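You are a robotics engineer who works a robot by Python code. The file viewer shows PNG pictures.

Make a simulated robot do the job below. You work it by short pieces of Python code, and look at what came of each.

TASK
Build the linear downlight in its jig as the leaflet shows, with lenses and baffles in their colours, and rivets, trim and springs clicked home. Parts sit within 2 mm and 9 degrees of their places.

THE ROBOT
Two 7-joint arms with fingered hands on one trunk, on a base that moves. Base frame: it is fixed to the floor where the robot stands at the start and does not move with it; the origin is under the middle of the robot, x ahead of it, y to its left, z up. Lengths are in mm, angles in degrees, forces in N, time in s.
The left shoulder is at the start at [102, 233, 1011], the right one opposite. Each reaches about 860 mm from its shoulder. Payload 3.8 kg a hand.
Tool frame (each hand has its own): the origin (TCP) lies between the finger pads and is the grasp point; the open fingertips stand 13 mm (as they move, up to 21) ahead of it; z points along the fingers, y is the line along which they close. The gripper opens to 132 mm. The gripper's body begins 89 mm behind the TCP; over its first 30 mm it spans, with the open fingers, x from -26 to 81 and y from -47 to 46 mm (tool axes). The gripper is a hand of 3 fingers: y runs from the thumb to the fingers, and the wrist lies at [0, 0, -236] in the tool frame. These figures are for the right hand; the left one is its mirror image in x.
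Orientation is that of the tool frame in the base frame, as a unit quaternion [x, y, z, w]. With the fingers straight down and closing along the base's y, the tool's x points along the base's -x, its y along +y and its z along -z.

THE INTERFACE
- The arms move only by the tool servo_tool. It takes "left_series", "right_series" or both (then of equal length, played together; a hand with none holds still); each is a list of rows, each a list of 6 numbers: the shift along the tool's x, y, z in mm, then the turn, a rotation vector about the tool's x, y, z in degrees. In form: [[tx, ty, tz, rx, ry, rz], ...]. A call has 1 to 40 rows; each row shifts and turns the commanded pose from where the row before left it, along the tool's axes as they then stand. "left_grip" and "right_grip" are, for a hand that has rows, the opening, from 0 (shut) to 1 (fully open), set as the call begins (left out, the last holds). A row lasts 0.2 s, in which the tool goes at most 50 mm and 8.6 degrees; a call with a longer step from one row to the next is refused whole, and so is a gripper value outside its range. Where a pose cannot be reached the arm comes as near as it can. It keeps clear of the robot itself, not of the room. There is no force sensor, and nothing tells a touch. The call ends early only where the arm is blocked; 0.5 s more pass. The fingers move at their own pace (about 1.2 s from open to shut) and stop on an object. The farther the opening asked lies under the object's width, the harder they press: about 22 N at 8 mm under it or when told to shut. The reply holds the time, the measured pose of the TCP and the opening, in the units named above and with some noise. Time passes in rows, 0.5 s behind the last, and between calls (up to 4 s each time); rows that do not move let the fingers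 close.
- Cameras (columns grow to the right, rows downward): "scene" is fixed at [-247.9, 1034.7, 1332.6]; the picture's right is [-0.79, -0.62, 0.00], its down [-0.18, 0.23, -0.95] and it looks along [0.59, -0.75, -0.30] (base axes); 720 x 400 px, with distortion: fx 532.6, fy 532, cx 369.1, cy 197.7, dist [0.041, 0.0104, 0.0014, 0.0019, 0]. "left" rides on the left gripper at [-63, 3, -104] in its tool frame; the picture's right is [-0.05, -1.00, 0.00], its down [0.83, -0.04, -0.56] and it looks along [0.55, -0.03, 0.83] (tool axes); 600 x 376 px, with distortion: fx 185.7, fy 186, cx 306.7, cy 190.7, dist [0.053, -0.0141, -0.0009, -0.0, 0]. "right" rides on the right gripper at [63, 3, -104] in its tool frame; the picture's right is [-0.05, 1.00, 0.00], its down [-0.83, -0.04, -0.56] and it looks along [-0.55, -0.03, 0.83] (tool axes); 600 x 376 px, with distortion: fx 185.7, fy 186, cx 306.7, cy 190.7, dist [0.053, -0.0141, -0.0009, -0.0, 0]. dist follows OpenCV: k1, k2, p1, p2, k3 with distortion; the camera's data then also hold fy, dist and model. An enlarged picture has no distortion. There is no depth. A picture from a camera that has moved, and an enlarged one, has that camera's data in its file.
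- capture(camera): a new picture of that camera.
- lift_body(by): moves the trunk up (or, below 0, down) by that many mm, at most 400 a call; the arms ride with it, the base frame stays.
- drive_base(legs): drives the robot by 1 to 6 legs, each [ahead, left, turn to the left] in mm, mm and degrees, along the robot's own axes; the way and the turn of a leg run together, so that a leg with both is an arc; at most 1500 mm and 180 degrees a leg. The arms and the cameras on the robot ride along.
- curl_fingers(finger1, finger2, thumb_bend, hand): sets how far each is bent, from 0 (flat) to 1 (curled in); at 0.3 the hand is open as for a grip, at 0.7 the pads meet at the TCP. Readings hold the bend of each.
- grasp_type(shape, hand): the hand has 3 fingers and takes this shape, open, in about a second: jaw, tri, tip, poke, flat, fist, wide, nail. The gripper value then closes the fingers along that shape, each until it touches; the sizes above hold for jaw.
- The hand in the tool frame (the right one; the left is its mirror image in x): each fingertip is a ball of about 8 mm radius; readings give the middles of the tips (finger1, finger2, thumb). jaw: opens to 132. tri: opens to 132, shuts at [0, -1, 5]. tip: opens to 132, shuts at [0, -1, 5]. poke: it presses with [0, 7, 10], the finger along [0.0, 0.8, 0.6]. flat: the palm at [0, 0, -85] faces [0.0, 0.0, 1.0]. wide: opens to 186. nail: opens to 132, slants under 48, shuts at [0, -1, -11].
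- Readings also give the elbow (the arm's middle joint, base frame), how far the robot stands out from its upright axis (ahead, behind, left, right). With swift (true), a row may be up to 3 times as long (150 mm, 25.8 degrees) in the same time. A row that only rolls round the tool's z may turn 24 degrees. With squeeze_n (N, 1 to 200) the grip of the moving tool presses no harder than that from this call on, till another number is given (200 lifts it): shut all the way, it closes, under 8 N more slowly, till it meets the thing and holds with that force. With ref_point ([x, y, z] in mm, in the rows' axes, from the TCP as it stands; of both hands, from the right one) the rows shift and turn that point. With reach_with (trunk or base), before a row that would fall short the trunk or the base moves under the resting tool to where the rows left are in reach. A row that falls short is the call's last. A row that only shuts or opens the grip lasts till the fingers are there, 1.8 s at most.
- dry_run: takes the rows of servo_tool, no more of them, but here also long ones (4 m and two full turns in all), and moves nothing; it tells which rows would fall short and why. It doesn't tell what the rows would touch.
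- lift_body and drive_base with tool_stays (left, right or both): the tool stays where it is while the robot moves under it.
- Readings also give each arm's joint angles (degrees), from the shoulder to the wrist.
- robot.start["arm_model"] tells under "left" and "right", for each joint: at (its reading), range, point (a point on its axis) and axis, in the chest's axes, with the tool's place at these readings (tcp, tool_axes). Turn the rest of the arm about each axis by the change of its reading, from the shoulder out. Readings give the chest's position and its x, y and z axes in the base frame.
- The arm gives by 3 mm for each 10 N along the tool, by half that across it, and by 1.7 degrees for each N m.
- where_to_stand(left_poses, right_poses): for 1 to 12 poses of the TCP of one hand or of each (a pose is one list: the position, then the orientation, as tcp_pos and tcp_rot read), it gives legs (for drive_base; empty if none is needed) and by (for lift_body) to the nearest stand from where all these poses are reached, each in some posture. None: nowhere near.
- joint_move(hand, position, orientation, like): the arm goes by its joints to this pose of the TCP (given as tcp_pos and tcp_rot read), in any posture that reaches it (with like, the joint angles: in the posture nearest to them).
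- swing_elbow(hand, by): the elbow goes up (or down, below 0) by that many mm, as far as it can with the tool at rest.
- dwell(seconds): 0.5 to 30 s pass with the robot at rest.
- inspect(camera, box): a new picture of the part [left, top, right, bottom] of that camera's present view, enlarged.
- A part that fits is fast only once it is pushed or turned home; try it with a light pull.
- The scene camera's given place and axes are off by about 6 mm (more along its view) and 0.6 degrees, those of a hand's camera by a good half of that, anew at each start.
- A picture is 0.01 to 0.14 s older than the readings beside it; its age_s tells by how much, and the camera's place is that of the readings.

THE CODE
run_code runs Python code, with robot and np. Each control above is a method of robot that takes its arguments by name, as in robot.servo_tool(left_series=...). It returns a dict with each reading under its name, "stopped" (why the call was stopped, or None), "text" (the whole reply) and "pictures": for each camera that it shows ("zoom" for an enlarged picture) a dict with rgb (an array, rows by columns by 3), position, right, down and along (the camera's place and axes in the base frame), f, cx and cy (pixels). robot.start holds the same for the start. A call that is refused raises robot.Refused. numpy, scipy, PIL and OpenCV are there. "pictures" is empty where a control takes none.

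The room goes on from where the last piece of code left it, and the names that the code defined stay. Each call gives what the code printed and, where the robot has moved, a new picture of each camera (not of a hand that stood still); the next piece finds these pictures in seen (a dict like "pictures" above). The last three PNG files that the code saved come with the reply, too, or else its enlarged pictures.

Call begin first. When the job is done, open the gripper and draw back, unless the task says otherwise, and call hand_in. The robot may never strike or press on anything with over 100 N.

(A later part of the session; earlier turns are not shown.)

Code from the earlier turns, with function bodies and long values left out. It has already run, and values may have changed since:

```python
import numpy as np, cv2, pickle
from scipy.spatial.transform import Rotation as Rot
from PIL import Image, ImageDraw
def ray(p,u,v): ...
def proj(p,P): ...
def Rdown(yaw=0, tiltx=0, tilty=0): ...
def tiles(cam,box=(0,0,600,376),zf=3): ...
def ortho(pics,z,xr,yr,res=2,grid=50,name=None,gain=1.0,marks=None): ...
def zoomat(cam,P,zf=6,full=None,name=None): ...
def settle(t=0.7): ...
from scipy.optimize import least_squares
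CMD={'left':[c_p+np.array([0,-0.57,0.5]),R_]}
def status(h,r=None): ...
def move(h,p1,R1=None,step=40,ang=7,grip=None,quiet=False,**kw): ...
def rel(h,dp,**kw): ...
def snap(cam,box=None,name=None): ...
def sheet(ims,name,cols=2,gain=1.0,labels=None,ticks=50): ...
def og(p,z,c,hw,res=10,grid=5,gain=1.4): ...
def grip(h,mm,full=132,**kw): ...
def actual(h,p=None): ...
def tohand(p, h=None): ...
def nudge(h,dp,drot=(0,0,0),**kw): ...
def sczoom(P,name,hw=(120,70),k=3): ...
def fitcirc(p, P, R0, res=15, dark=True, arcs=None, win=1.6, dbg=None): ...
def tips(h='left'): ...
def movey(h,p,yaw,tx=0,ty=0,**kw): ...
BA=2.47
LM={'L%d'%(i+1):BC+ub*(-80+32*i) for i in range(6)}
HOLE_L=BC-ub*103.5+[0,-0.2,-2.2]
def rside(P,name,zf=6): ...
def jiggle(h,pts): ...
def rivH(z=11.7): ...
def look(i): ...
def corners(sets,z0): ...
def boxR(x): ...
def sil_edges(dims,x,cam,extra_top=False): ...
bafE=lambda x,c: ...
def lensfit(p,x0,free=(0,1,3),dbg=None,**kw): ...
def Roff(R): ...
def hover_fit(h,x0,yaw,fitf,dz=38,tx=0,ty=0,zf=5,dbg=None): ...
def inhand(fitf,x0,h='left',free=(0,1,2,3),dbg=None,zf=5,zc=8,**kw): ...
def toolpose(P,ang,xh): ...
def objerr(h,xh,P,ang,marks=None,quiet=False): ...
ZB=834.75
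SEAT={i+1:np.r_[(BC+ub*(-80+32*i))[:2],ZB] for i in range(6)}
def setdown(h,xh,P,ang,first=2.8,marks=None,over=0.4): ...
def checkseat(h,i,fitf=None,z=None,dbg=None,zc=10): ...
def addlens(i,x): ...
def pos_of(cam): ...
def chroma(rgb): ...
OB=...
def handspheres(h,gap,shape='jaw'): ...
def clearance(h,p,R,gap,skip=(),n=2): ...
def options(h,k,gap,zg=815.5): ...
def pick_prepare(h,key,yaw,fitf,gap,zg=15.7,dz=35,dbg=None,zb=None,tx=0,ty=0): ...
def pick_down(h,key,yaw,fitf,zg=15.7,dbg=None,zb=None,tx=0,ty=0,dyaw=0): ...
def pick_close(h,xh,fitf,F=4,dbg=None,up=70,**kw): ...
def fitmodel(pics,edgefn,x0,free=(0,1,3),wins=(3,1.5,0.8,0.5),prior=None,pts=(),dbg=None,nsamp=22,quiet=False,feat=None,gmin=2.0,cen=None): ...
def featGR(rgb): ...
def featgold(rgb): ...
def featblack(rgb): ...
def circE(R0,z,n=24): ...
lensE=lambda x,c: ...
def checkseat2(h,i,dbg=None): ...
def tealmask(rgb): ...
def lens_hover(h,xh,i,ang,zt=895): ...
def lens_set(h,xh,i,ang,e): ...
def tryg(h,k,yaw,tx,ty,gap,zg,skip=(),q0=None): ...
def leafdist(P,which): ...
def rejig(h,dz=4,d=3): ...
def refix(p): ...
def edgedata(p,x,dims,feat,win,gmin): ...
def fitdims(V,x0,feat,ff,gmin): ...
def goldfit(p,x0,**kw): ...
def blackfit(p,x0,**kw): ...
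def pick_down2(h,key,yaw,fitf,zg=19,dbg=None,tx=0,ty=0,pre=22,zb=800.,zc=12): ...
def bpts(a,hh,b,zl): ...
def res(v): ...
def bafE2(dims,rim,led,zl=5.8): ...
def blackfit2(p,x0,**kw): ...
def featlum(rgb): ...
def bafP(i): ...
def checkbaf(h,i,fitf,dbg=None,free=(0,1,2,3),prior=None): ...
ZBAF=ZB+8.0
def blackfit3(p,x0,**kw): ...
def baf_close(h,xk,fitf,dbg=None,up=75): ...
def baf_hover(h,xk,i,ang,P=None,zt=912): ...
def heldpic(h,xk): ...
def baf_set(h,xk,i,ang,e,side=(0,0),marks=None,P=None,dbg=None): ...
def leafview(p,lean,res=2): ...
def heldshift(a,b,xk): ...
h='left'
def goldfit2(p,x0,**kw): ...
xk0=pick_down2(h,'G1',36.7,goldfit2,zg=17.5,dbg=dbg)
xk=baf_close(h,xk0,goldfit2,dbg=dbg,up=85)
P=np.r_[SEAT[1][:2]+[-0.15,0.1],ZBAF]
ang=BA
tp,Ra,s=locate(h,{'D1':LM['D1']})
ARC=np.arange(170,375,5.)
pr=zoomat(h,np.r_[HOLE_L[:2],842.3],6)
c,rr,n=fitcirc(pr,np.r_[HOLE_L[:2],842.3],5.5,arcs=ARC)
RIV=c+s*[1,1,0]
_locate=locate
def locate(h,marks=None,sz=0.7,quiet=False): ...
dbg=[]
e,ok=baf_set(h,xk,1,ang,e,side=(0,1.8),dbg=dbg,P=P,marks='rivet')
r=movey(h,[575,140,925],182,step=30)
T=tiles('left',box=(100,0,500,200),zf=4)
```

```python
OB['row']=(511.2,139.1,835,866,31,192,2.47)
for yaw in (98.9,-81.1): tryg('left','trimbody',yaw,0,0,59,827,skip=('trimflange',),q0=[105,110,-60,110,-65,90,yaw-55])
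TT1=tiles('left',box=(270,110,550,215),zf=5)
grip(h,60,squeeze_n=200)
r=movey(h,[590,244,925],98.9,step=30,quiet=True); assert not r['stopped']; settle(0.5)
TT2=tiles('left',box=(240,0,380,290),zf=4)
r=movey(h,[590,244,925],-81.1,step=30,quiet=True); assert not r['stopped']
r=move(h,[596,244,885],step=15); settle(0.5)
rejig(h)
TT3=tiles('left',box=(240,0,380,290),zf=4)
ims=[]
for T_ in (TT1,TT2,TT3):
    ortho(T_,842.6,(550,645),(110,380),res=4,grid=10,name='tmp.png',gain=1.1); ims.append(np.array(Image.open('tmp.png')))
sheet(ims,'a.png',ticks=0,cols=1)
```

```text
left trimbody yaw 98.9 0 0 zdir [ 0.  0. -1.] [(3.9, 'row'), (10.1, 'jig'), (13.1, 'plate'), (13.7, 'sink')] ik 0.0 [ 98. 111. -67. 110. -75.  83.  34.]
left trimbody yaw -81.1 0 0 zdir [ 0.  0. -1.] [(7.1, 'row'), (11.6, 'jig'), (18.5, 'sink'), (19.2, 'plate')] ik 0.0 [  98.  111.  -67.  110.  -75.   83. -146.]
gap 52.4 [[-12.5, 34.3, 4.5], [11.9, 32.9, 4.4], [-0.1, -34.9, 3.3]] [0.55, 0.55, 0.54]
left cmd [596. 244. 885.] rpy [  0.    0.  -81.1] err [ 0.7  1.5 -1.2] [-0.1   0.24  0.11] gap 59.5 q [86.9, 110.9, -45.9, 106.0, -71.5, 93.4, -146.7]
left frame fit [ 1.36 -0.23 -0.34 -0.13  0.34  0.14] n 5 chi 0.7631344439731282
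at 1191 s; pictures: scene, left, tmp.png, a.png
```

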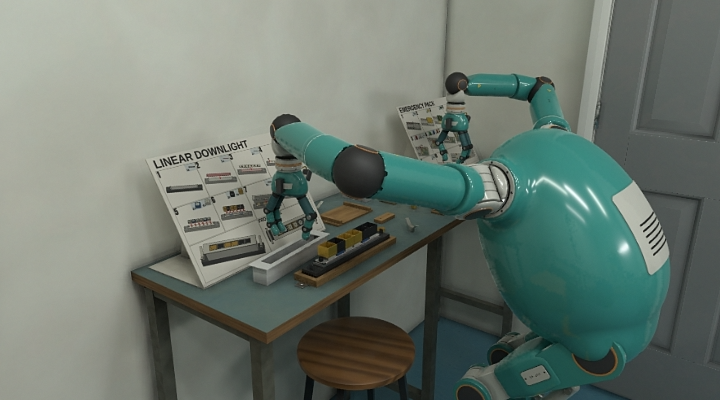

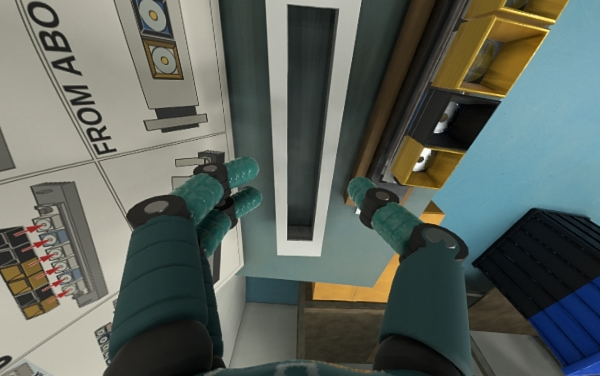

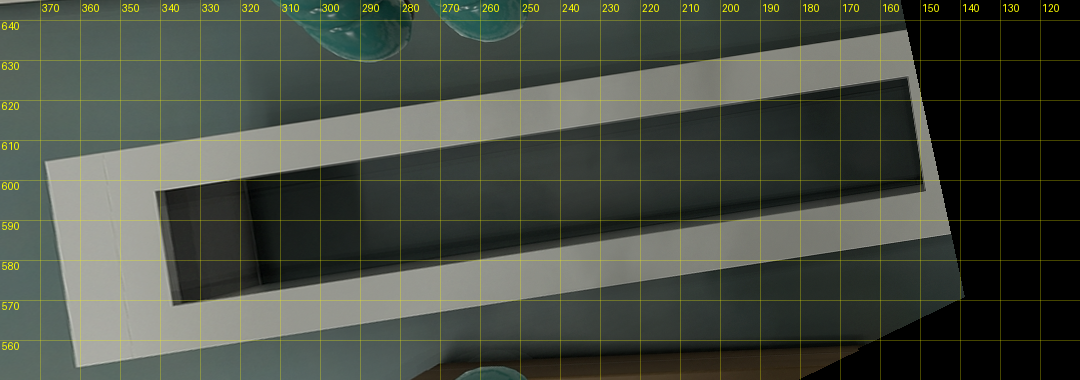

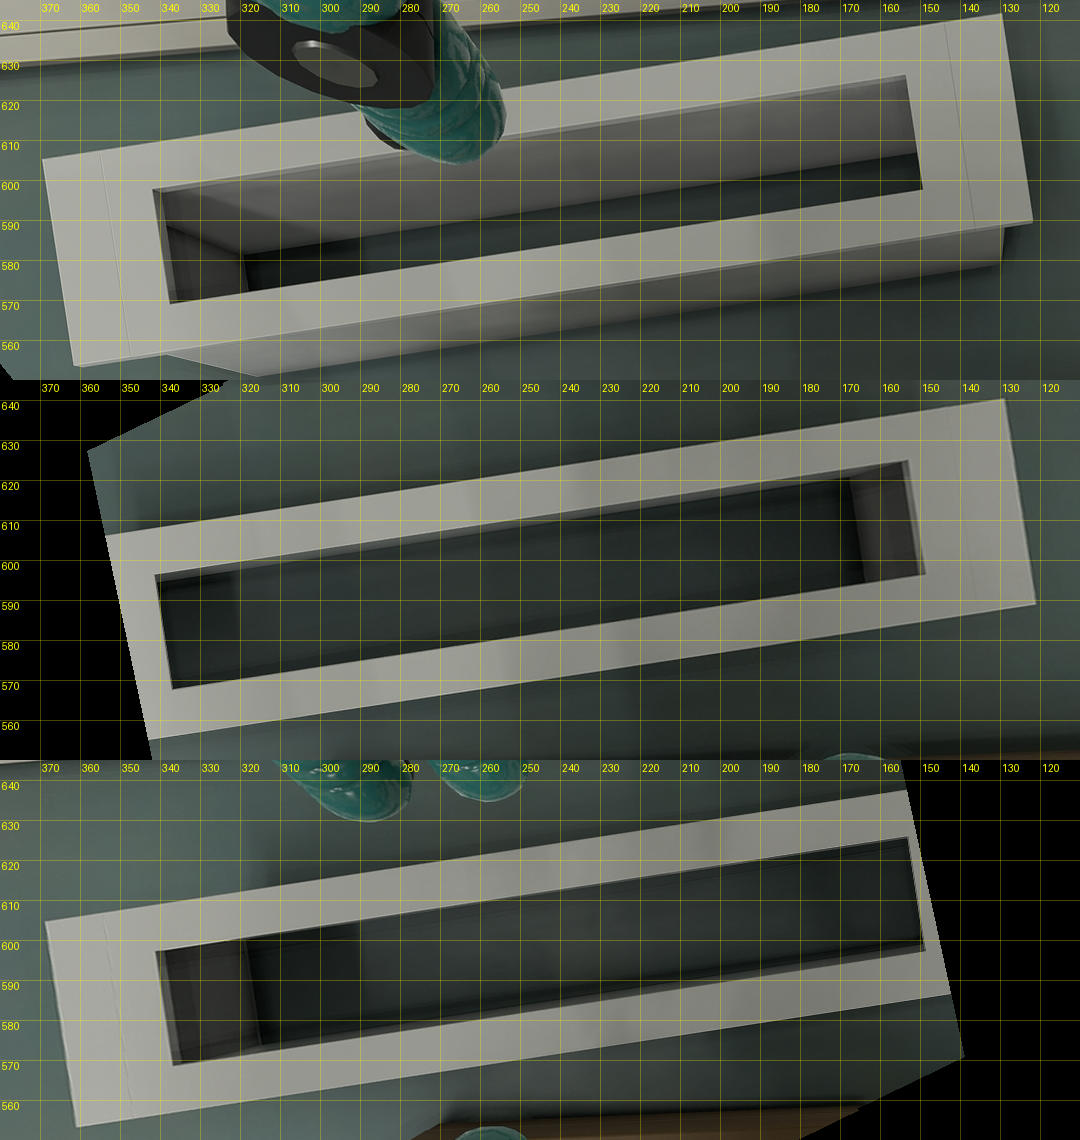

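```python
TH=42.6; TFL=(51.7,242.2); TWN=(28.6,190.0)
def trimE(x,cam):
    E=[]
    for (a,b),sg in ((TFL,-1),(TWN,1)):
        for s in (1,-1):
            ys=np.linspace(-b/2,b/2,7)
            for y0,y1 in zip(ys[:-1],ys[1:]):
                A=np.array([s*a/2,y0,TH]);B=np.array([s*a/2,y1,TH]); E.append((A,B,(A+B)/2+[s*sg*4,0,0]))
            A=np.array([-a/2,s*b/2,TH]);B=np.array([a/2,s*b/2,TH]); E.append((A,B,(A+B)/2+[0,s*sg*4,0]))
    return E
def featwhite(rgb): return -rgb.astype(np.float32).mean(2)*0.5
def trimfit(pics,x0,**kw): return fitmodel2(pics,trimE,x0,feat=featwhite,gmin=0.5,cen=[0,0,TH],wins=(2,1.2,0.8,0.6),**kw)
for T_ in (TT1,TT2,TT3):
    x=trimfit(T_,[596.8,244.3,800,8.9],free=(0,1,3)); x2=trimfit(T_,x,free=(0,1,2,3,4,5))
xt=x.copy()
R=Rdown(xt[3]-90); pg=np.array([xt[0],xt[1],827])-Roff(R).apply([0.3,0,0])
r=move(h,pg+[0,0,32],R,step=10); settle(0.5)
dbg=[]; T=tiles('left',box=(230,0,380,300),zf=4); x=trimfit(T,xt,free=(0,1,2,3),prior=[5,5,0.7,10,3,3]); tp,Ra=actual(h); print('rel',Roff(Ra).inv().apply(x[:3]-tp))
```

```text
fit [597.47 245.9  800.     8.63   0.     0.  ] inliers 1073 / 1750 rms 0.06
fit [598.17 245.55 800.46   8.64   0.    -0.95] inliers 1701 / 1735 rms 0.05
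fit [596.64 245.32 800.     8.67   0.     0.  ] inliers 519 / 967 rms 0.04
fit [595.97 244.93 801.98   8.68  -0.03   0.6 ] inliers 1009 / 1009 rms 0.05
fit [597.09 245.07 800.     8.66   0.     0.  ] inliers 569 / 928 rms 0.06
fit [598.01 245.4  801.4    8.68  -0.1   -1.1 ] inliers 949 / 969 rms 0.08
left cmd [597.39 245.11 859.  ] rpy [  0.     0.   -81.34] err [-0.19 -0.51  1.2 ] [-0.22 -0.26 -0.14] gap 59.5 q [83.9, 112.0, -47.8, 108.0, -72.2, 87.6, -147.4]
fit [598.01 244.01 801.67   8.75   0.     0.  ] inliers 880 / 915 rms 0.10
rel [ -0.17   0.79 -57.52]
at 1193 s; pictures: scene, left, 3890_zoom.png, 3891_zoom.png, 3892_zoom.png
```

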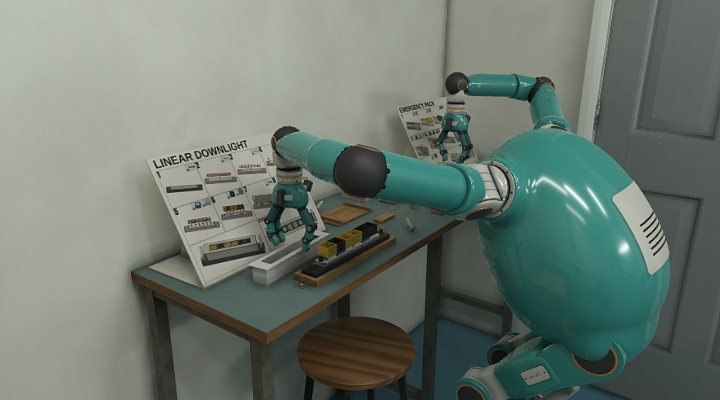

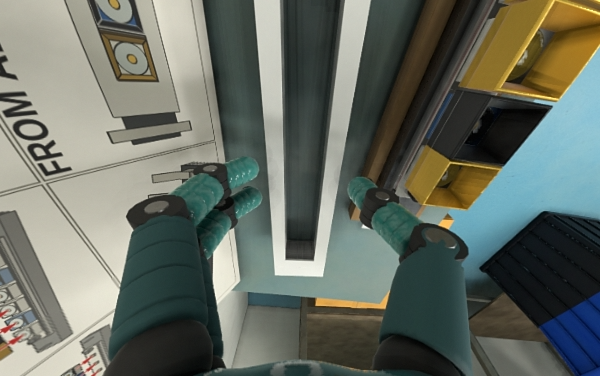

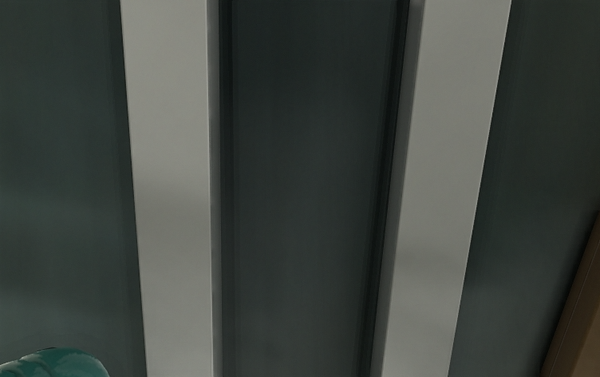

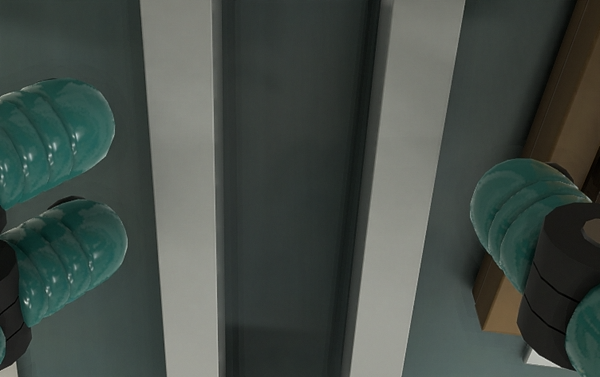

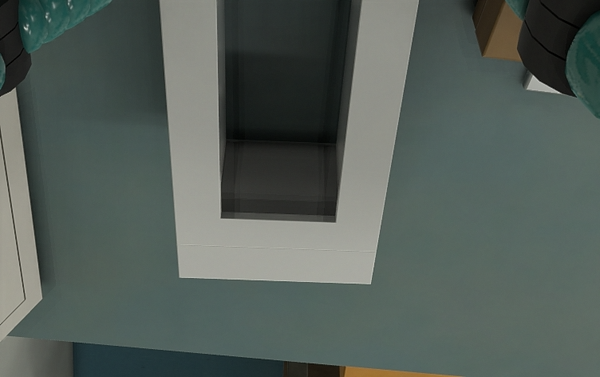

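```python
def trimdata(pics,x,win=1.0):
    D=[]
    for p in pics:
        im=cv2.GaussianBlur(featwhite(p['rgb']),(0,0),1.0); mask=tealmask(p['rgb']); R=boxR(x); hh,w=mask.shape
        for k,(A,B,C) in enumerate(trimE(x,None)):
            M=A+np.linspace(0.08,0.92,10)[:,None]*(B-A); W=x[:3]+R.apply(M); uv=proj(p,W); t=uv[-1]-uv[0]
            dep=(W-p['position'])@p['along']
            if np.linalg.norm(t)<10 or dep.min()<30: continue
            t/=np.linalg.norm(t); nr=np.array([-t[1],t[0]]); cc=proj(p,x[:3]+R.apply(C))[0]; mid=proj(p,x[:3]+R.apply((A+B)/2))[0]
            if nr@(mid-cc)<0: nr=-nr
            sc=abs(nr@(mid-cc))/4; ds=np.arange(-win*sc-2,win*sc+2.01,0.5); S=uv[:,None]+ds[None,:,None]*nr
            ok=(S[...,0].min(1)>1)&(S[...,0].max(1)<w-2)&(S[...,1].min(1)>1)&(S[...,1].max(1)<hh-2)
            if not ok.any(): continue
            Sx=S[...,0].astype(np.float32);Sy=S[...,1].astype(np.float32)
            v=cv2.remap(im,Sx,Sy,cv2.INTER_LINEAR); mk=cv2.remap(mask,Sx,Sy,cv2.INTER_NEAREST).max(1)>0; gr=np.gradient(v,axis=1)
            for j in np.where(ok&~mk)[0]:
                i=int(np.argmax(gr[j]))
                if gr[j,i]<0.7 or i<2 or i>len(ds)-3: continue
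                dd=0.5*(gr[j,i-1]-gr[j,i+1])/(gr[j,i-1]-2*gr[j,i]+gr[j,i+1]-1e-9)
                o,d=ray(p,*(uv[j]+(ds[i]+dd*0.5)*nr)); D.append(np.r_[o,d,k//14,int(abs(A[1]-B[1])<1e-6)])
    return np.array(D)
VS=[TT1,TT2,TT3,T]; xs=[trimfit(v,xt,free=(0,1,2,3),quiet=True) for v in VS]
DD=[trimdata(v,x_,1.3) for v,x_ in zip(VS,xs)]
def res(v):
    out=[]
    for k,D in enumerate(DD):
        t=v[8+4*k:12+4*k]; z=800+v[0]+t[2]; Q=D[:,:3]+D[:,3:6]*((z-D[:,2])/D[:,5])[:,None]
        L=Rot.from_euler('z',-(v[7]+t[3]),degrees=True).apply(Q-[v[5]+t[0],v[6]+t[1],z])
        half=np.where(D[:,6]==0,np.where(D[:,7]==0,v[1],v[2]),np.where(D[:,7]==0,v[3],v[4]))/2
        out.append((np.where(D[:,7]==0,abs(L[:,0]),abs(L[:,1]))-half)/0.5); out.append(t/np.array([0.6,0.6,0.5,0.1]))
    return np.concatenate(out)
s=least_squares(res,np.r_[42.6,51.7,242.2,28.6,190,597,245,8.66,np.zeros(16)],loss='soft_l1',f_scale=0.5); print(s.x[:8]); print(s.x[8:].reshape(4,4), np.median(abs(s.fun))*0.5)
```

```text
[ 43.32  52.01 241.77  28.94 189.7  597.32 245.2    8.69]
[[ 0.04  0.05  0.05 -0.04]
 [-0.91  0.09 -0.01 -0.01]
 [-0.01 -0.21 -0.36  0.  ]
 [ 0.48  0.03  0.24  0.05]] 0.030813161321225024
at 1193 s; pictures: none, as the robot has not moved
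```

```python
TH=43.3; TFL=(52.0,241.9); TWN=(28.95,189.8)
x=trimfit(T,xt,free=(0,1,2,3),prior=[5,5,0.7,10,3,3]); tp,Ra=actual(h); rl=Roff(Ra).inv().apply(x[:3]-tp); print(rl)
d=Roff(Ra).apply([rl[0]-0.3,rl[1],0]); 
nudge(h,d); r=rel(h,[0,0,rl[2]+27],step=5); settle(0.5)
def trimtiles(h,zf=4): return tiles(h,box=(235,0,375,335),zf=zf)
T=trimtiles(h); xh0=trimfit([tohand(p) for p in T],[0.3,0,-27,0],free=(0,1,2,3,4,5),prior=[3,3,2,2,0.5,0.5]); tips(h)
sczoom([597,245,830],'b.png',hw=(200,120),k=2.5);
```

```text
fit [597.81 245.2  800.25   8.75   0.     0.  ] inliers 920 / 920 rms 0.05
[ -0.14  -0.42 -58.92]
left cmd [597.76 245.59 827.08] rpy [  0.     0.   -81.34] err [-1.56  0.11 -0.28] [-0.14 -0.34 -0.14] gap 59.5 q [80.8, 111.6, -50.0, 109.4, -74.0, 82.3, -147.2]
fit [  0.07  -0.12 -26.97   0.13  -0.2   -0.02] inliers 730 / 736 rms 0.06
  t 1195.3 gap 59.5 [[-12.1, 37.7, 5.4], [12.1, 37.6, 5.5], [0.0, -38.9, 4.1]] [0.52, 0.52, 0.52] tcp [596.4, 245.9, 826.8]
at 1195 s; pictures: scene, left, b.png
```

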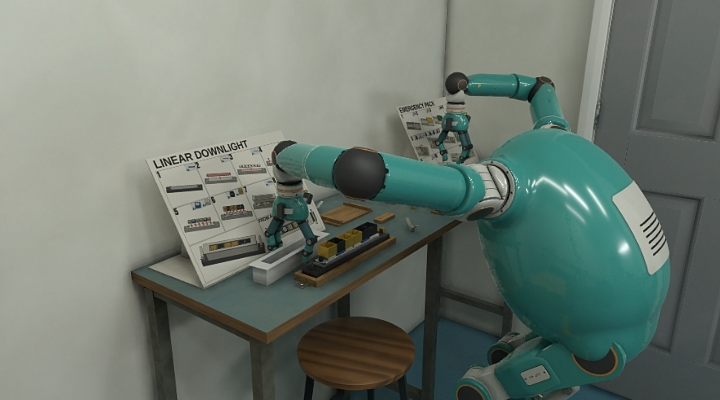

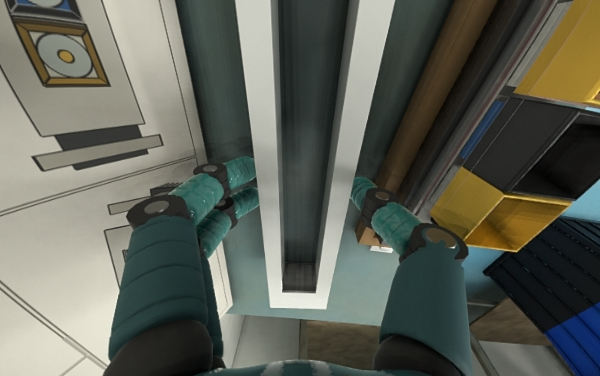

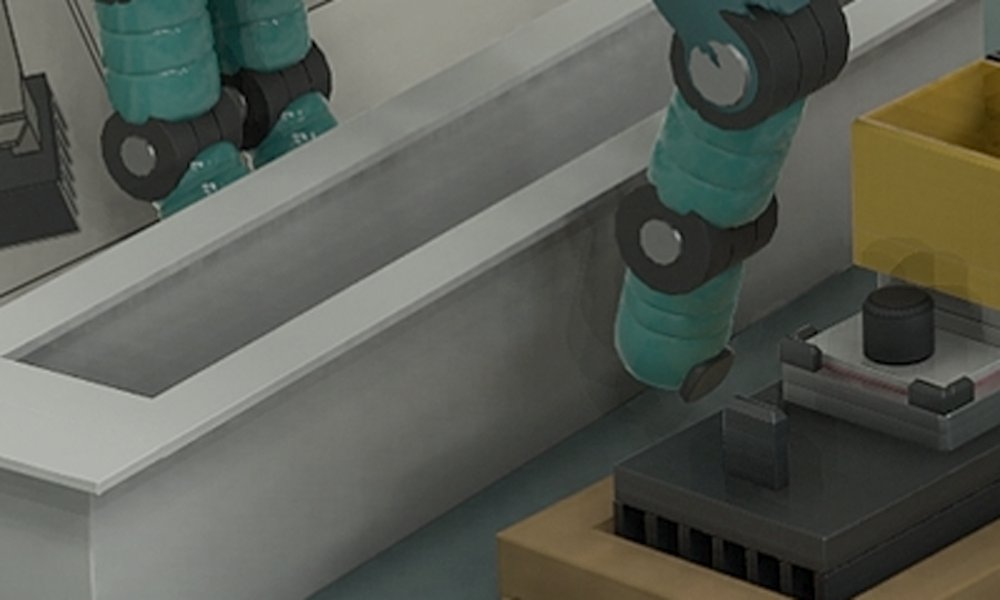

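```python
print(clearance(h,CMD[h][0]-[0,0,4],CMD[h][1],59,skip=('trimbody','trimflange'),n=3))
rel(h,[0,0,-4],step=3,quiet=True)
grip(h,30,squeeze_n=12); settle(1.0); tips(h)
rel(h,[0,0,8],step=3,quiet=True); settle(0.5)
T=trimtiles(h); xh=trimfit([tohand(p) for p in T],[0.3,0,-23,0],free=(0,1,2,3,4,5),prior=[3,3,2,2,2,2]); tips(h)
sczoom([597,245,830],'b.png',hw=(200,120),k=2.5);
```

```text
[(6.9, 'row'), (10.9, 'jig'), (17.1, 'leaf1')]
gap 36.6 [[-12.0, 25.8, 4.5], [12.4, 25.8, 5.0], [0.4, -24.8, 2.2]] [0.59, 0.59, 0.6]
  t 1198.1 gap 36.5 [[-12.0, 25.8, 4.5], [12.4, 25.8, 5.0], [0.4, -24.8, 2.2]] [0.59, 0.59, 0.6] tcp [596.5, 245.7, 823.0]
fit [ -0.6   -0.35 -22.82   0.11  -0.59  -0.89] inliers 700 / 731 rms 0.06
  t 1199.5 gap 36.5 [[-12.0, 25.8, 4.5], [12.4, 25.8, 5.0], [0.4, -24.8, 2.2]] [0.59, 0.59, 0.6] tcp [597.3, 245.8, 829.9]
at 1200 s; pictures: scene, left, b.png
```

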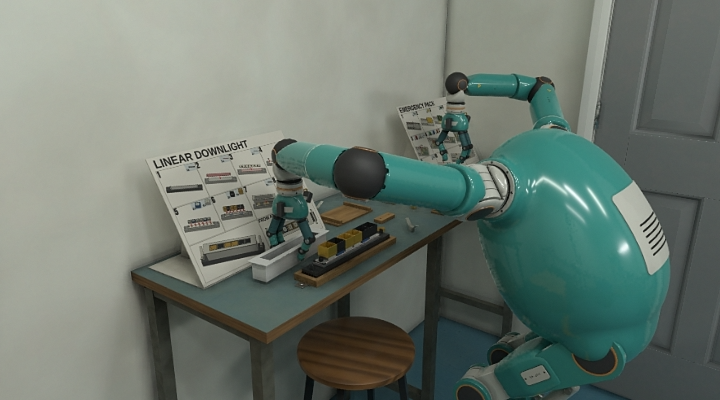

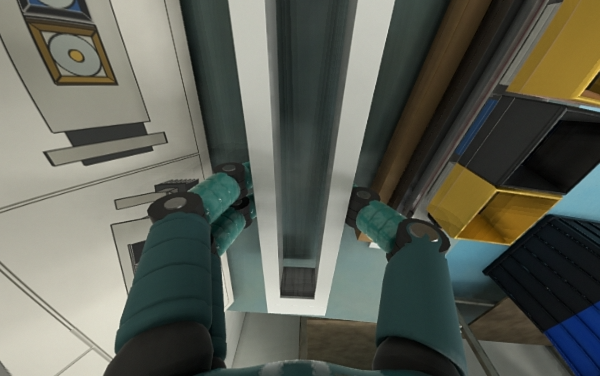

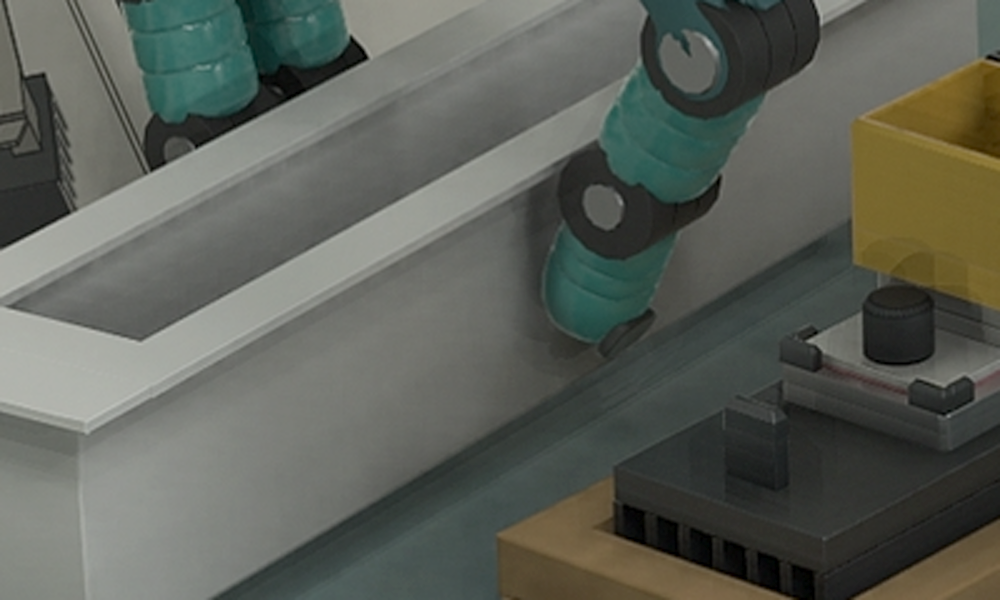

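```python
LM['D2']=np.r_[SEAT[2][:2]+[-0.2,0.4],ZB+14.2]
PT=np.array([511.26,138.95,826.0]); angT=BA-180
p,R=toolpose(PT,angT,xh); print(p)
r=rel(h,[-3,0,25],step=8,quiet=True); r=rel(h,[-10,0,50],step=14,quiet=True); assert not r['stopped']
r=move(h,p+[0,0,56],R,step=18,ang=2); assert not r['stopped']
r=move('right',[530,-200,925],Rdown(92,0,-30),step=40,quiet=True); assert not r['stopped']
r=move('right',[520,-60,885],Rdown(92.5,0,-50),step=25); assert not r['stopped']
r=move(h,p+[0,0,45],R,step=5); settle(0.5)
T=trimtiles(h); xh=trimfit([tohand(p) for p in T],xh,free=(0,1,2,3,4,5),prior=[3,3,2,2,2,2]); tips(h)
e,er=objerr(h,xh,PT,angT)
rside([516,25,860],'a.png',zf=5);
```

```text
[510.31 138.79 848.82]
left cmd [510.31 138.79 904.82] rpy [  0.89  -0.59 -87.64] err [-0.31  0.91 -0.92] [ 0.25 -0.23 -0.41] gap 36.5 q [90.8, 118.4, -39.4, 132.4, -61.8, 89.6, -132.2]
right cmd [520. -60. 885.] rpy [  0.  -50.   92.5] err [-0.6  1.4 -0.2] [-0.31  0.02 -0.25] gap 37.1 q [136.7, 52.3, -92.8, 125.8, -91.5, 24.3, 106.7]
left cmd [510.31 138.79 893.82] rpy [  0.89  -0.59 -87.64] err [-0.31  0.61 -1.42] [ 0.09 -0.24 -0.41] gap 36.4 q [90.5, 118.5, -41.5, 133.3, -63.2, 87.7, -132.2]
fit [ -0.15  -0.16 -22.9    0.08  -0.31  -1.02] inliers 713 / 724 rms 0.08
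  t 1209.2 gap 36.4 [[-12.0, 25.8, 4.5], [12.4, 25.8, 5.0], [0.3, -25.1, 4.5]] [0.59, 0.59, 0.6] tcp [509.9, 139.3, 892.3]
locate left ['D6', 'D5', 'D4'] shift [-1.62  0.78 -1.65] res 0.23 true-cmd [-1.72  0.9  -2.  ]
  object - target [-2.05  0.72 42.92] rot [-0.21 -0.15 -0.4 ]
at 1209 s; pictures: scene, right, left, a.png
```

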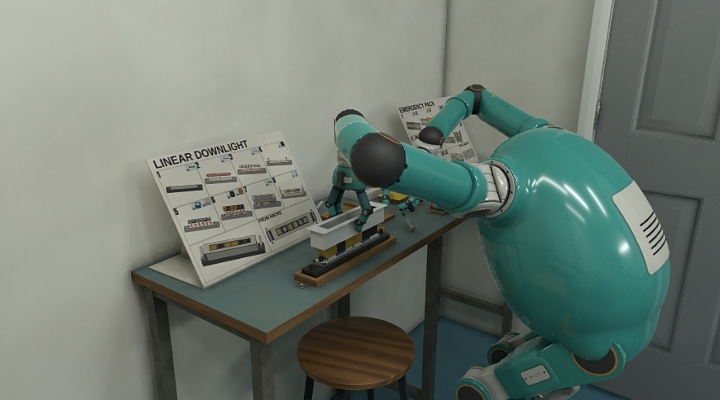

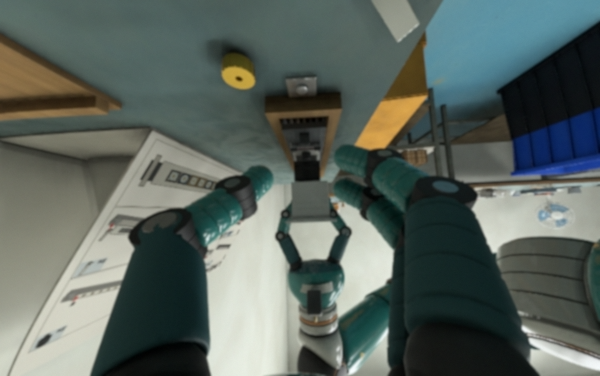

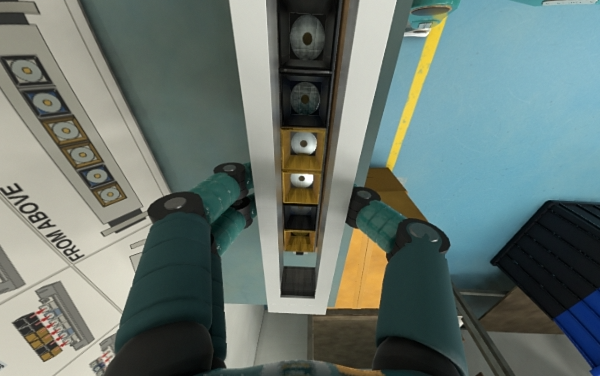

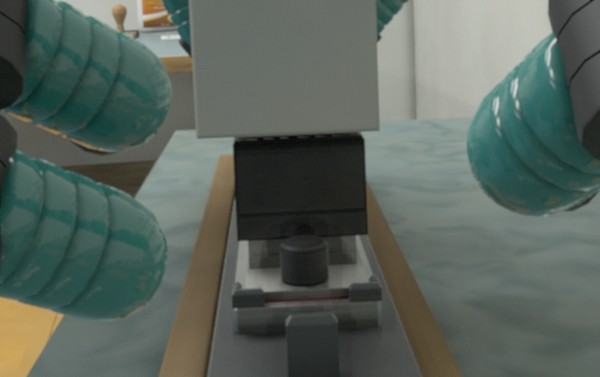

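```python
ub=np.array([np.sin(np.radians(BA)),-np.cos(np.radians(BA)),0]); nb=np.array([np.cos(np.radians(BA)),np.sin(np.radians(BA)),0])
def planeview(p,o,e1,e2,r1,r2,res=10,grid=5,gain=1.4):
    us=np.arange(r1[0],r1[1],1/res); vs=np.arange(r2[1],r2[0],-1/res); V,U=np.meshgrid(vs,us,indexing='ij')
    uv=proj(p,o+U.ravel()[:,None]*e1+V.ravel()[:,None]*e2).astype(np.float32)
    im=cv2.remap(p['rgb'],uv[:,0].reshape(U.shape),uv[:,1].reshape(U.shape),cv2.INTER_CUBIC)
    im=Image.fromarray((255*(im/255.)**(1/gain)).astype(np.uint8)); dr=ImageDraw.Draw(im,'RGBA')
    if grid:
        for u in np.arange(np.ceil(us[0]/grid)*grid,us[-1],grid):
            k=(u-us[0])*res; dr.line([(k,0),(k,im.size[1])],fill=(255,255,0,60)); dr.text((k+2,2),'%g'%u,fill='yellow')
        for v in np.arange(np.ceil(vs[-1]/grid)*grid,vs[0],grid):
            k=(vs[0]-v)*res; dr.line([(0,k),(im.size[0],k)],fill=(255,255,0,60)); dr.text((2,k),'%g'%v,fill='yellow')
    return np.array(im)
JC0=np.array([511.26,138.95,0]); EZ=np.array([0,0,1.])
def endview(zr=(820,885),s=113.5):
    p=zoomat('right',JC0+s*ub+[0,0,(zr[0]+zr[1])/2],5); return planeview(p,JC0+s*ub,nb,EZ,(-28,28),zr)
def leftend(zr=(820,885)):
    p=zoomat('scene',JC0-113*ub+[0,0,(zr[0]+zr[1])/2],6); return [planeview(p,JC0-113.5*ub,nb,EZ,(-28,28),zr),planeview(p,JC0-18*nb,ub,EZ,(-140,-84),zr)]
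nudge(h,[-e[0],-e[1],1.0],drot=-er); settle(0.5)
e,er=objerr(h,xh,PT,angT)
sheet([endview()]+leftend(),'a.png',cols=3,ticks=0)
```

```text
locate left ['D6', 'D5', 'D4'] shift [-1.91  0.1  -1.15] res 0.2 true-cmd [-2.36  0.02 -1.59]
  object - target [-0.71 -0.87 44.34] rot [-0.2   0.03  0.14]
at 1210 s; pictures: scene, a.png
```

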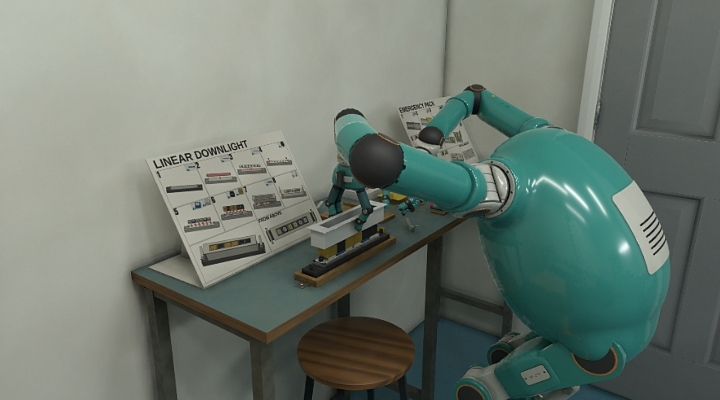

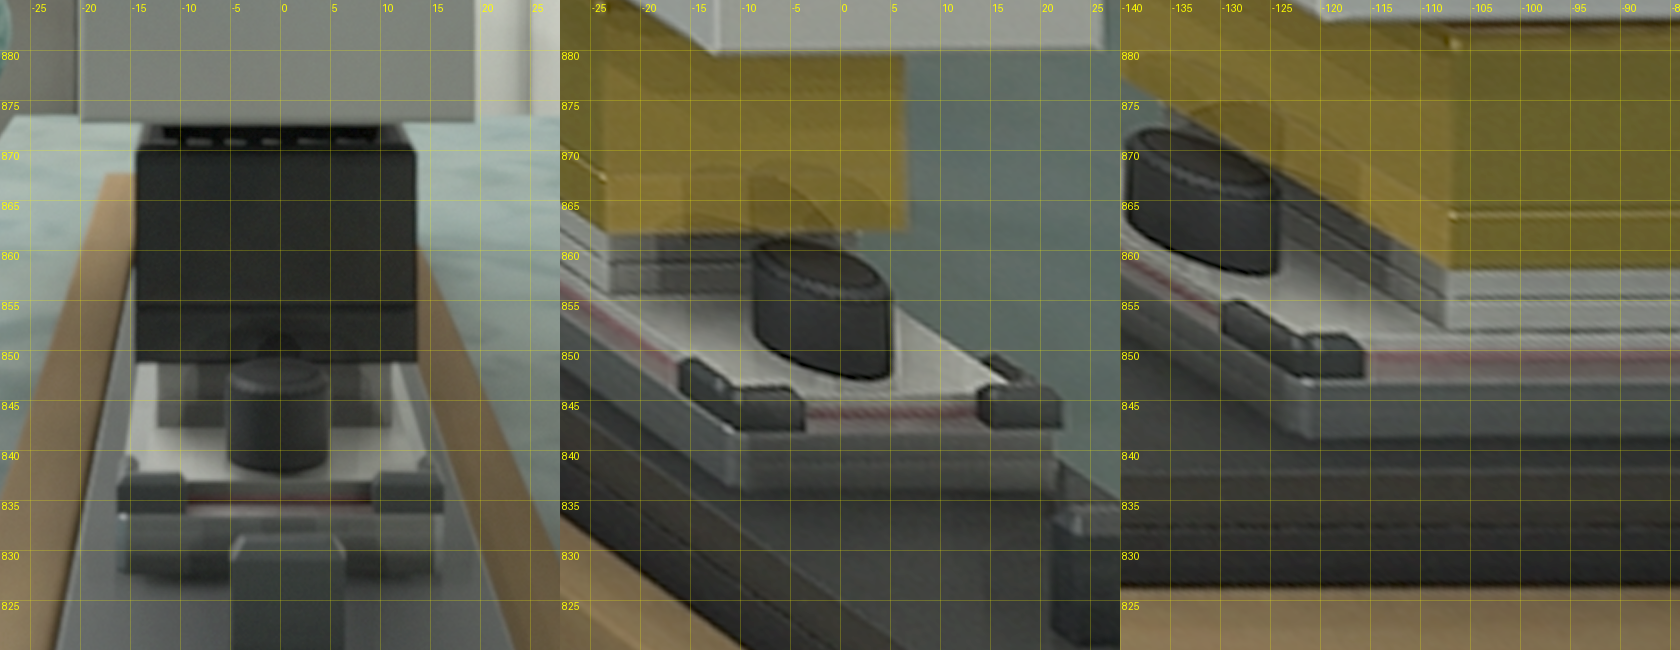

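```python
def trimstep(zt,g=0.7,step=3,drot=None):
    global e,er,xh
    nudge(h,[-g*e[0],-g*e[1],-e[2]+zt],drot=(0,0,0) if drot is None else drot,step=step); settle(0.5)
    T=trimtiles(h); x2=trimfit([tohand(p) for p in T],xh,free=(0,1,2,3,4,5),prior=[3,3,2,2,2,2])
    moved=np.abs(x2[:3]-xh[:3]).max()>1.0 or np.abs(x2[3:]-xh[3:]).max()>1.0
    xh=x2; e,er=objerr(h,xh,PT,angT); return not moved
ok=trimstep(42,g=0.8,step=1.5)
if ok: ok=trimstep(34,g=0.5)
if ok: ok=trimstep(13,g=0.5,step=4)
tips(h); status(h)
sheet([endview((820,860))]+leftend((830,870)),'a.png',cols=3,ticks=0)
```

```text
fit [ -0.16  -0.15 -22.9    0.08  -0.31  -1.  ] inliers 717 / 727 rms 0.08
locate left ['D6', 'D5', 'D4'] shift [-1.51  0.28 -1.22] res 0.21 true-cmd [-1.68  0.39 -1.46]
  object - target [ 0.59  0.18 42.13] rot [-0.19 -0.1   0.05]
fit [ -0.16  -0.19 -22.9    0.08  -0.3   -1.02] inliers 724 / 729 rms 0.08
locate left ['D6', 'D5', 'D4'] shift [-1.75  0.12 -1.55] res 0.22 true-cmd [-1.81  0.34 -1.6 ]
  object - target [ 0.21  0.08 33.85] rot [-0.21 -0.2   0.17]
fit [ -0.24  -0.24 -22.92   0.07  -0.28  -0.89] inliers 700 / 731 rms 0.08
locate left ['D6', 'D5'] shift [-1.7  -0.06 -1.47] res 0.21 true-cmd [-1.93 -0.11 -1.69]
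  object - target [ 0.05 -0.36 12.89] rot [-0.21 -0.31  0.07]
  t 1215.0 gap 36.4 [[-12.0, 25.8, 4.5], [12.4, 25.8, 5.0], [0.3, -25.1, 4.5]] [0.59, 0.59, 0.6] tcp [511.2, 138.6, 862.8]
left cmd [512.53 138.64 863.49] rpy [  0.74  -0.36 -87.25] err [-0.89 -0.24 -0.92] [-0.13 -0.45 -0.29] gap 36.4 q [87.3, 118.0, -44.2, 135.3, -67.3, 82.7, -130.9]
at 1215 s; pictures: scene, left, a.png
```

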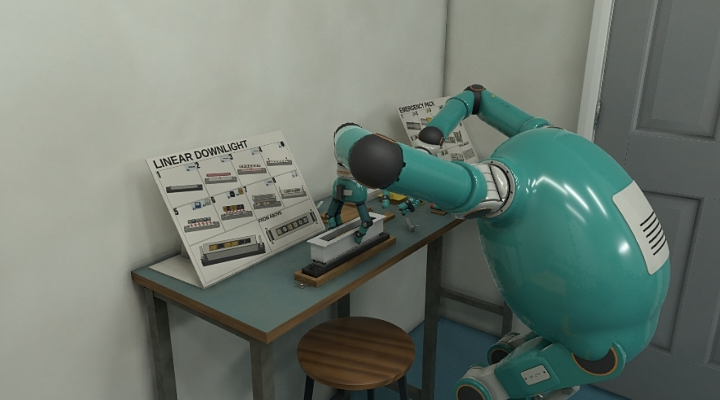

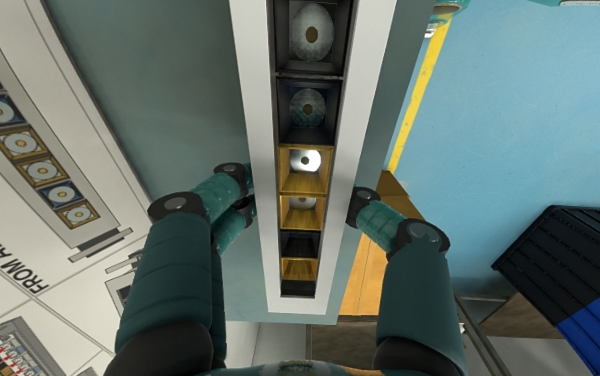

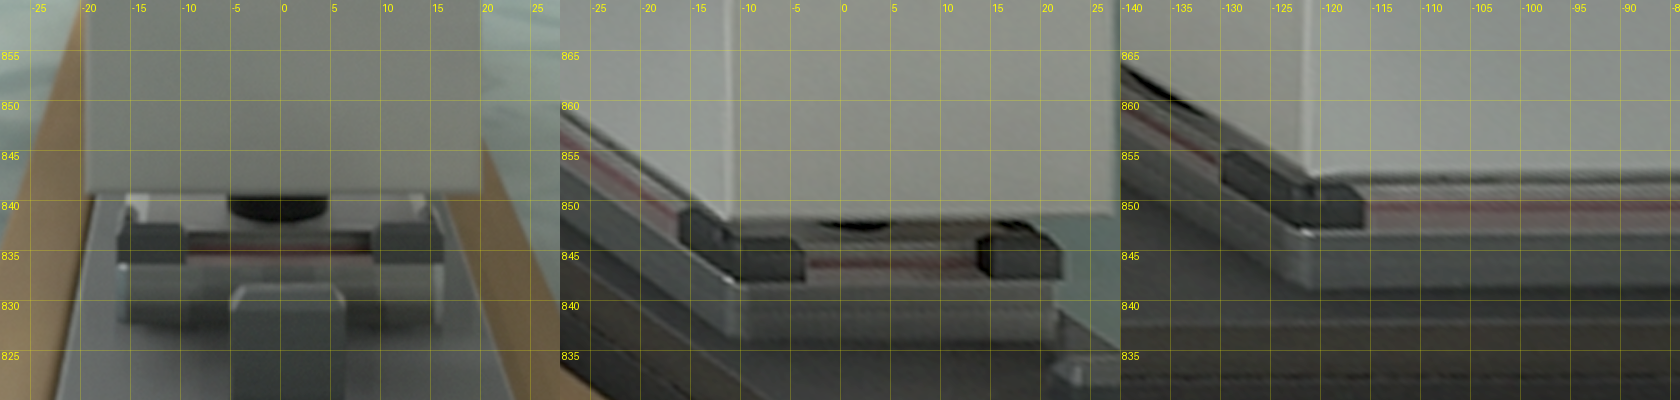

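```python
ok=trimstep(8,g=0.3,step=1.3,drot=[0.1,0.1,0])
if ok: ok=trimstep(4,g=0.3,step=1.3)
tips(h); status(h); print(ok)
sheet([endview((820,860))]+leftend((830,870)),'a.png',cols=3,ticks=0)
```

```text
fit [ -0.16  -0.2  -22.91   0.07  -0.29  -1.02] inliers 703 / 724 rms 0.07
locate left ['D6', 'D5'] shift [-1.44  0.17 -1.28] res 0.17 true-cmd [-1.54  0.1  -1.59]
  object - target [ 0.32 -0.07  8.11] rot [-0.16 -0.08  0.04]
fit [  0.08   0.04 -22.94   0.07   0.37  -1.32] inliers 652 / 679 rms 0.06
locate left ['D6', 'D5'] shift [-0.9   0.09 -1.15] res 0.17 true-cmd [-1.2   0.21 -1.14]
  object - target [ 0.3  -0.2   4.42] rot [-0.88  0.26 -0.  ]
  t 1218.0 gap 36.4 [[-12.0, 25.8, 4.5], [12.4, 25.8, 5.0], [0.3, -25.1, 4.5]] [0.59, 0.59, 0.6] tcp [510.5, 139.6, 854.9]
left cmd [512.42 138.76 854.49] rpy [  0.65  -0.26 -87.25] err [-1.25  0.49  0.04] [-0.22 -0.38 -0.34] gap 36.4 q [86.3, 117.9, -45.0, 135.7, -68.5, 81.3, -130.9]
True
at 1218 s; pictures: scene, left, a.png
```

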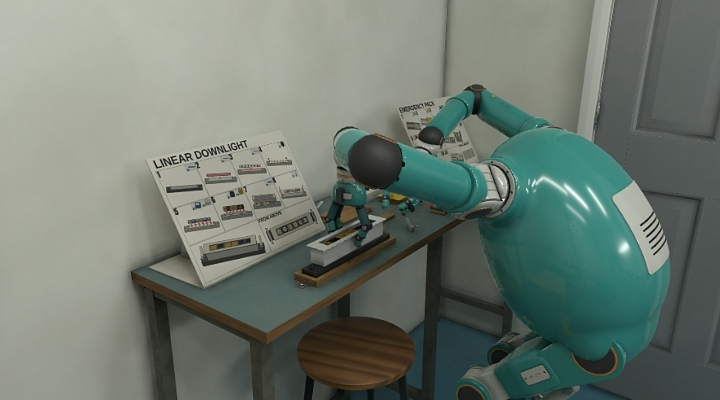

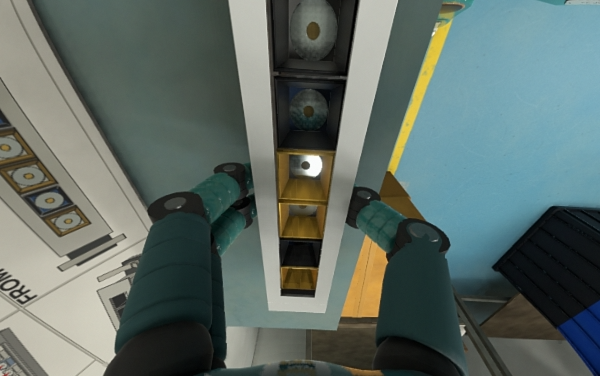

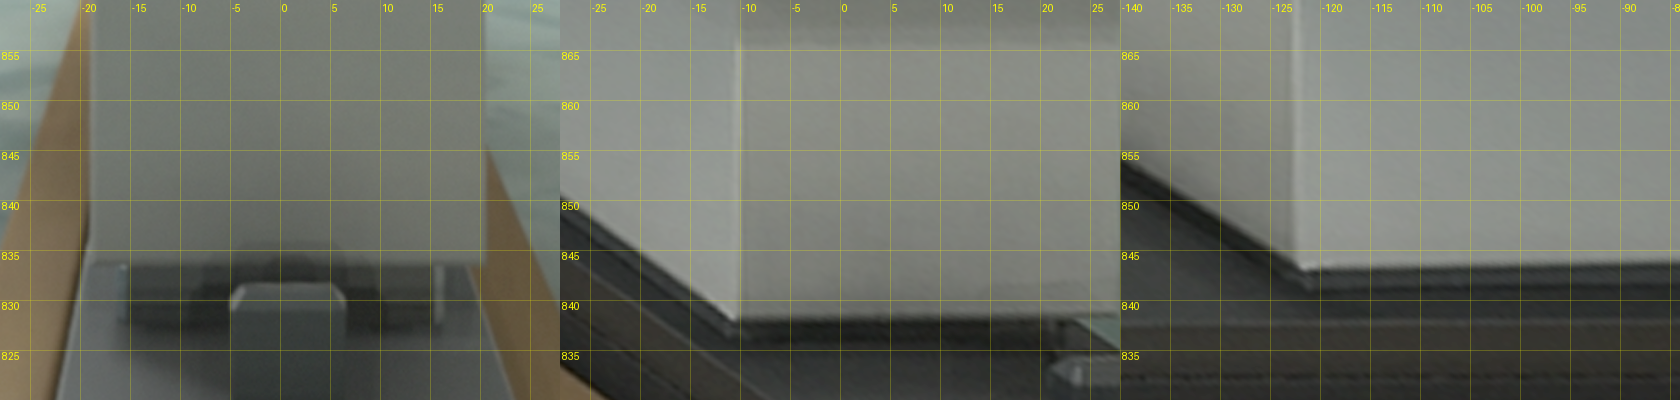

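```python
nudge(h,[-0.6,-0.8,0.0],step=1); settle(0.5)
T=trimtiles(h); xh=trimfit([tohand(p) for p in T],xh,free=(0,1,2,3,4,5),prior=[3,3,2,2,2,2]); e,er=objerr(h,xh,PT,angT)
v1=endview((820,860))
nudge(h,[0,0,-2.0],step=1); settle(0.5)
T=trimtiles(h); xh=trimfit([tohand(p) for p in T],xh,free=(0,1,2,3,4,5),prior=[3,3,2,2,2,2]); e,er=objerr(h,xh,PT,angT); tips(h); status(h)
sheet([v1,endview((820,860))]+leftend((830,870)),'a.png',cols=2,ticks=0)
```

```text
fit [ -0.47  -0.24 -22.97  -0.18   0.06  -0.43] inliers 672 / 713 rms 0.07
locate left ['D6', 'D5'] shift [-1.16  0.56 -1.46] res 0.19 true-cmd [-1.3   0.79 -1.71]
  object - target [ 0.17 -0.09  3.82] rot [-0.47 -0.71 -0.21]
fit [ -0.42  -0.67 -22.98  -0.09  -0.79  -0.52] inliers 645 / 715 rms 0.07
locate left ['D6', 'D5'] shift [-1.17  0.31 -1.23] res 0.17 true-cmd [-1.22  0.37 -1.48]
  object - target [ 0.2  -0.11  2.04] rot [ 0.33 -0.61 -0.18]
  t 1220.0 gap 36.4 [[-12.0, 25.8, 4.5], [12.4, 25.8, 5.0], [0.3, -25.1, 4.5]] [0.59, 0.59, 0.6] tcp [511.1, 138.3, 850.8]
left cmd [511.82 137.96 852.49] rpy [  0.65  -0.26 -87.25] err [-0.18  0.26 -1.01] [-0.21 -0.5  -0.38] gap 36.4 q [86.1, 117.7, -45.1, 136.1, -68.9, 81.0, -130.4]
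at 1220 s; pictures: scene, a.png
```

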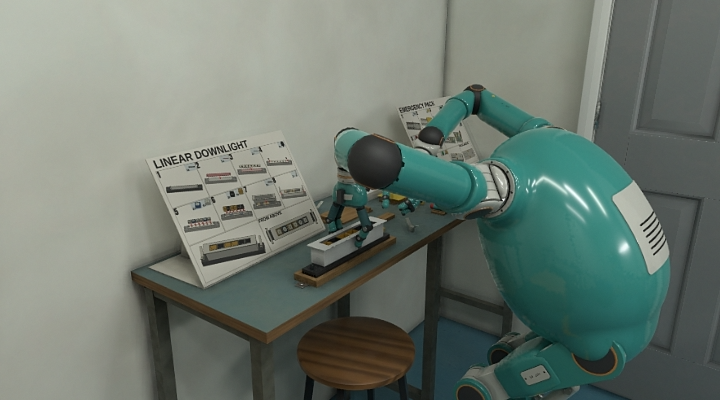

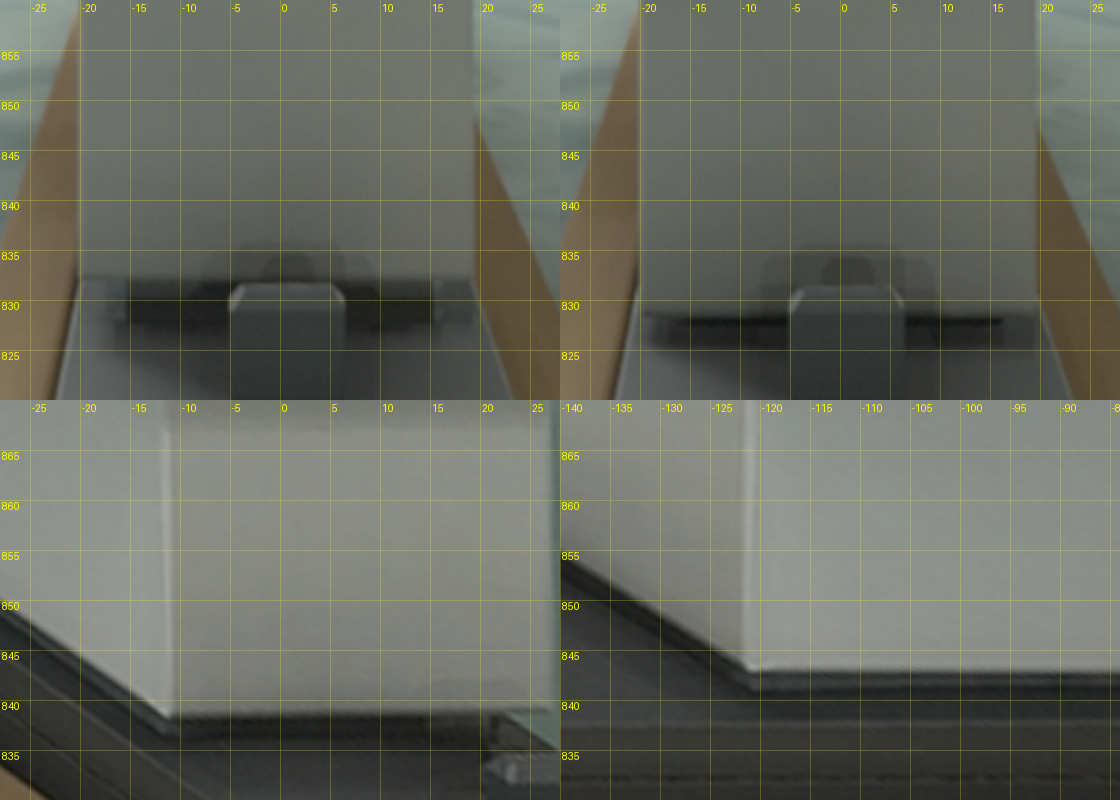

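```python
ims=[]
for dz in (-2.0,-1.5,-1.5):
    nudge(h,[0,0.1,dz],step=1); settle(0.5)
    T=trimtiles(h); xh=trimfit([tohand(p) for p in T],xh,free=(0,1,2,3,4,5),prior=[3,3,2,2,2,2]); e,er=objerr(h,xh,PT,angT); status(h)
    ims+=[endview((820,845)),leftend((830,855))[0]]
sheet(ims,'a.png',cols=2,ticks=0)
```

```text
fit [ -0.39  -0.56 -22.95   0.04  -0.98  -0.49] inliers 640 / 717 rms 0.07
locate left ['D6', 'D5'] shift [-0.99  0.4  -1.36] res 0.19 true-cmd [-1.18  0.4  -1.53]
  object - target [ 0.14 -0.09  0.01] rot [ 0.5  -0.45  0.03]
left cmd [511.82 138.06 850.49] rpy [  0.65  -0.26 -87.25] err [-0.72 -0.01 -0.71] [-0.22 -0.32 -0.31] gap 36.4 q [85.9, 117.7, -45.3, 136.2, -69.2, 80.6, -130.4]
fit [ -0.33  -0.28 -22.86   0.06  -0.47  -0.59] inliers 653 / 710 rms 0.08
locate left ['D6', 'D5'] shift [-0.91  0.52 -1.06] res 0.19 true-cmd [-1.07  0.45 -1.16]
  object - target [ 0.21 -0.22 -1.02] rot [ 0.   -0.39  0.04]
left cmd [511.82 138.16 848.99] rpy [  0.65  -0.26 -87.25] err [-0.66 -0.3  -0.4 ] [-0.21 -0.34 -0.3 ] gap 36.4 q [85.7, 117.7, -45.5, 136.2, -69.3, 80.4, -130.5]
fit [ -0.32  -0.27 -22.58   0.05  -0.46  -0.58] inliers 642 / 709 rms 0.08
locate left ['D6', 'D5'] shift [-0.9   0.44 -0.16] res 0.2 true-cmd [-1.06  0.34  0.03]
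  object - target [ 0.21 -0.23 -1.05] rot [ 0.   -0.42  0.04]
left cmd [511.82 138.26 847.49] rpy [  0.65  -0.26 -87.25] err [-0.65 -0.44  0.8 ] [-0.2  -0.36 -0.29] gap 36.5 q [85.7, 117.7, -45.5, 136.2, -69.4, 80.4, -130.4]
at 1224 s; pictures: scene, left, a.png
```

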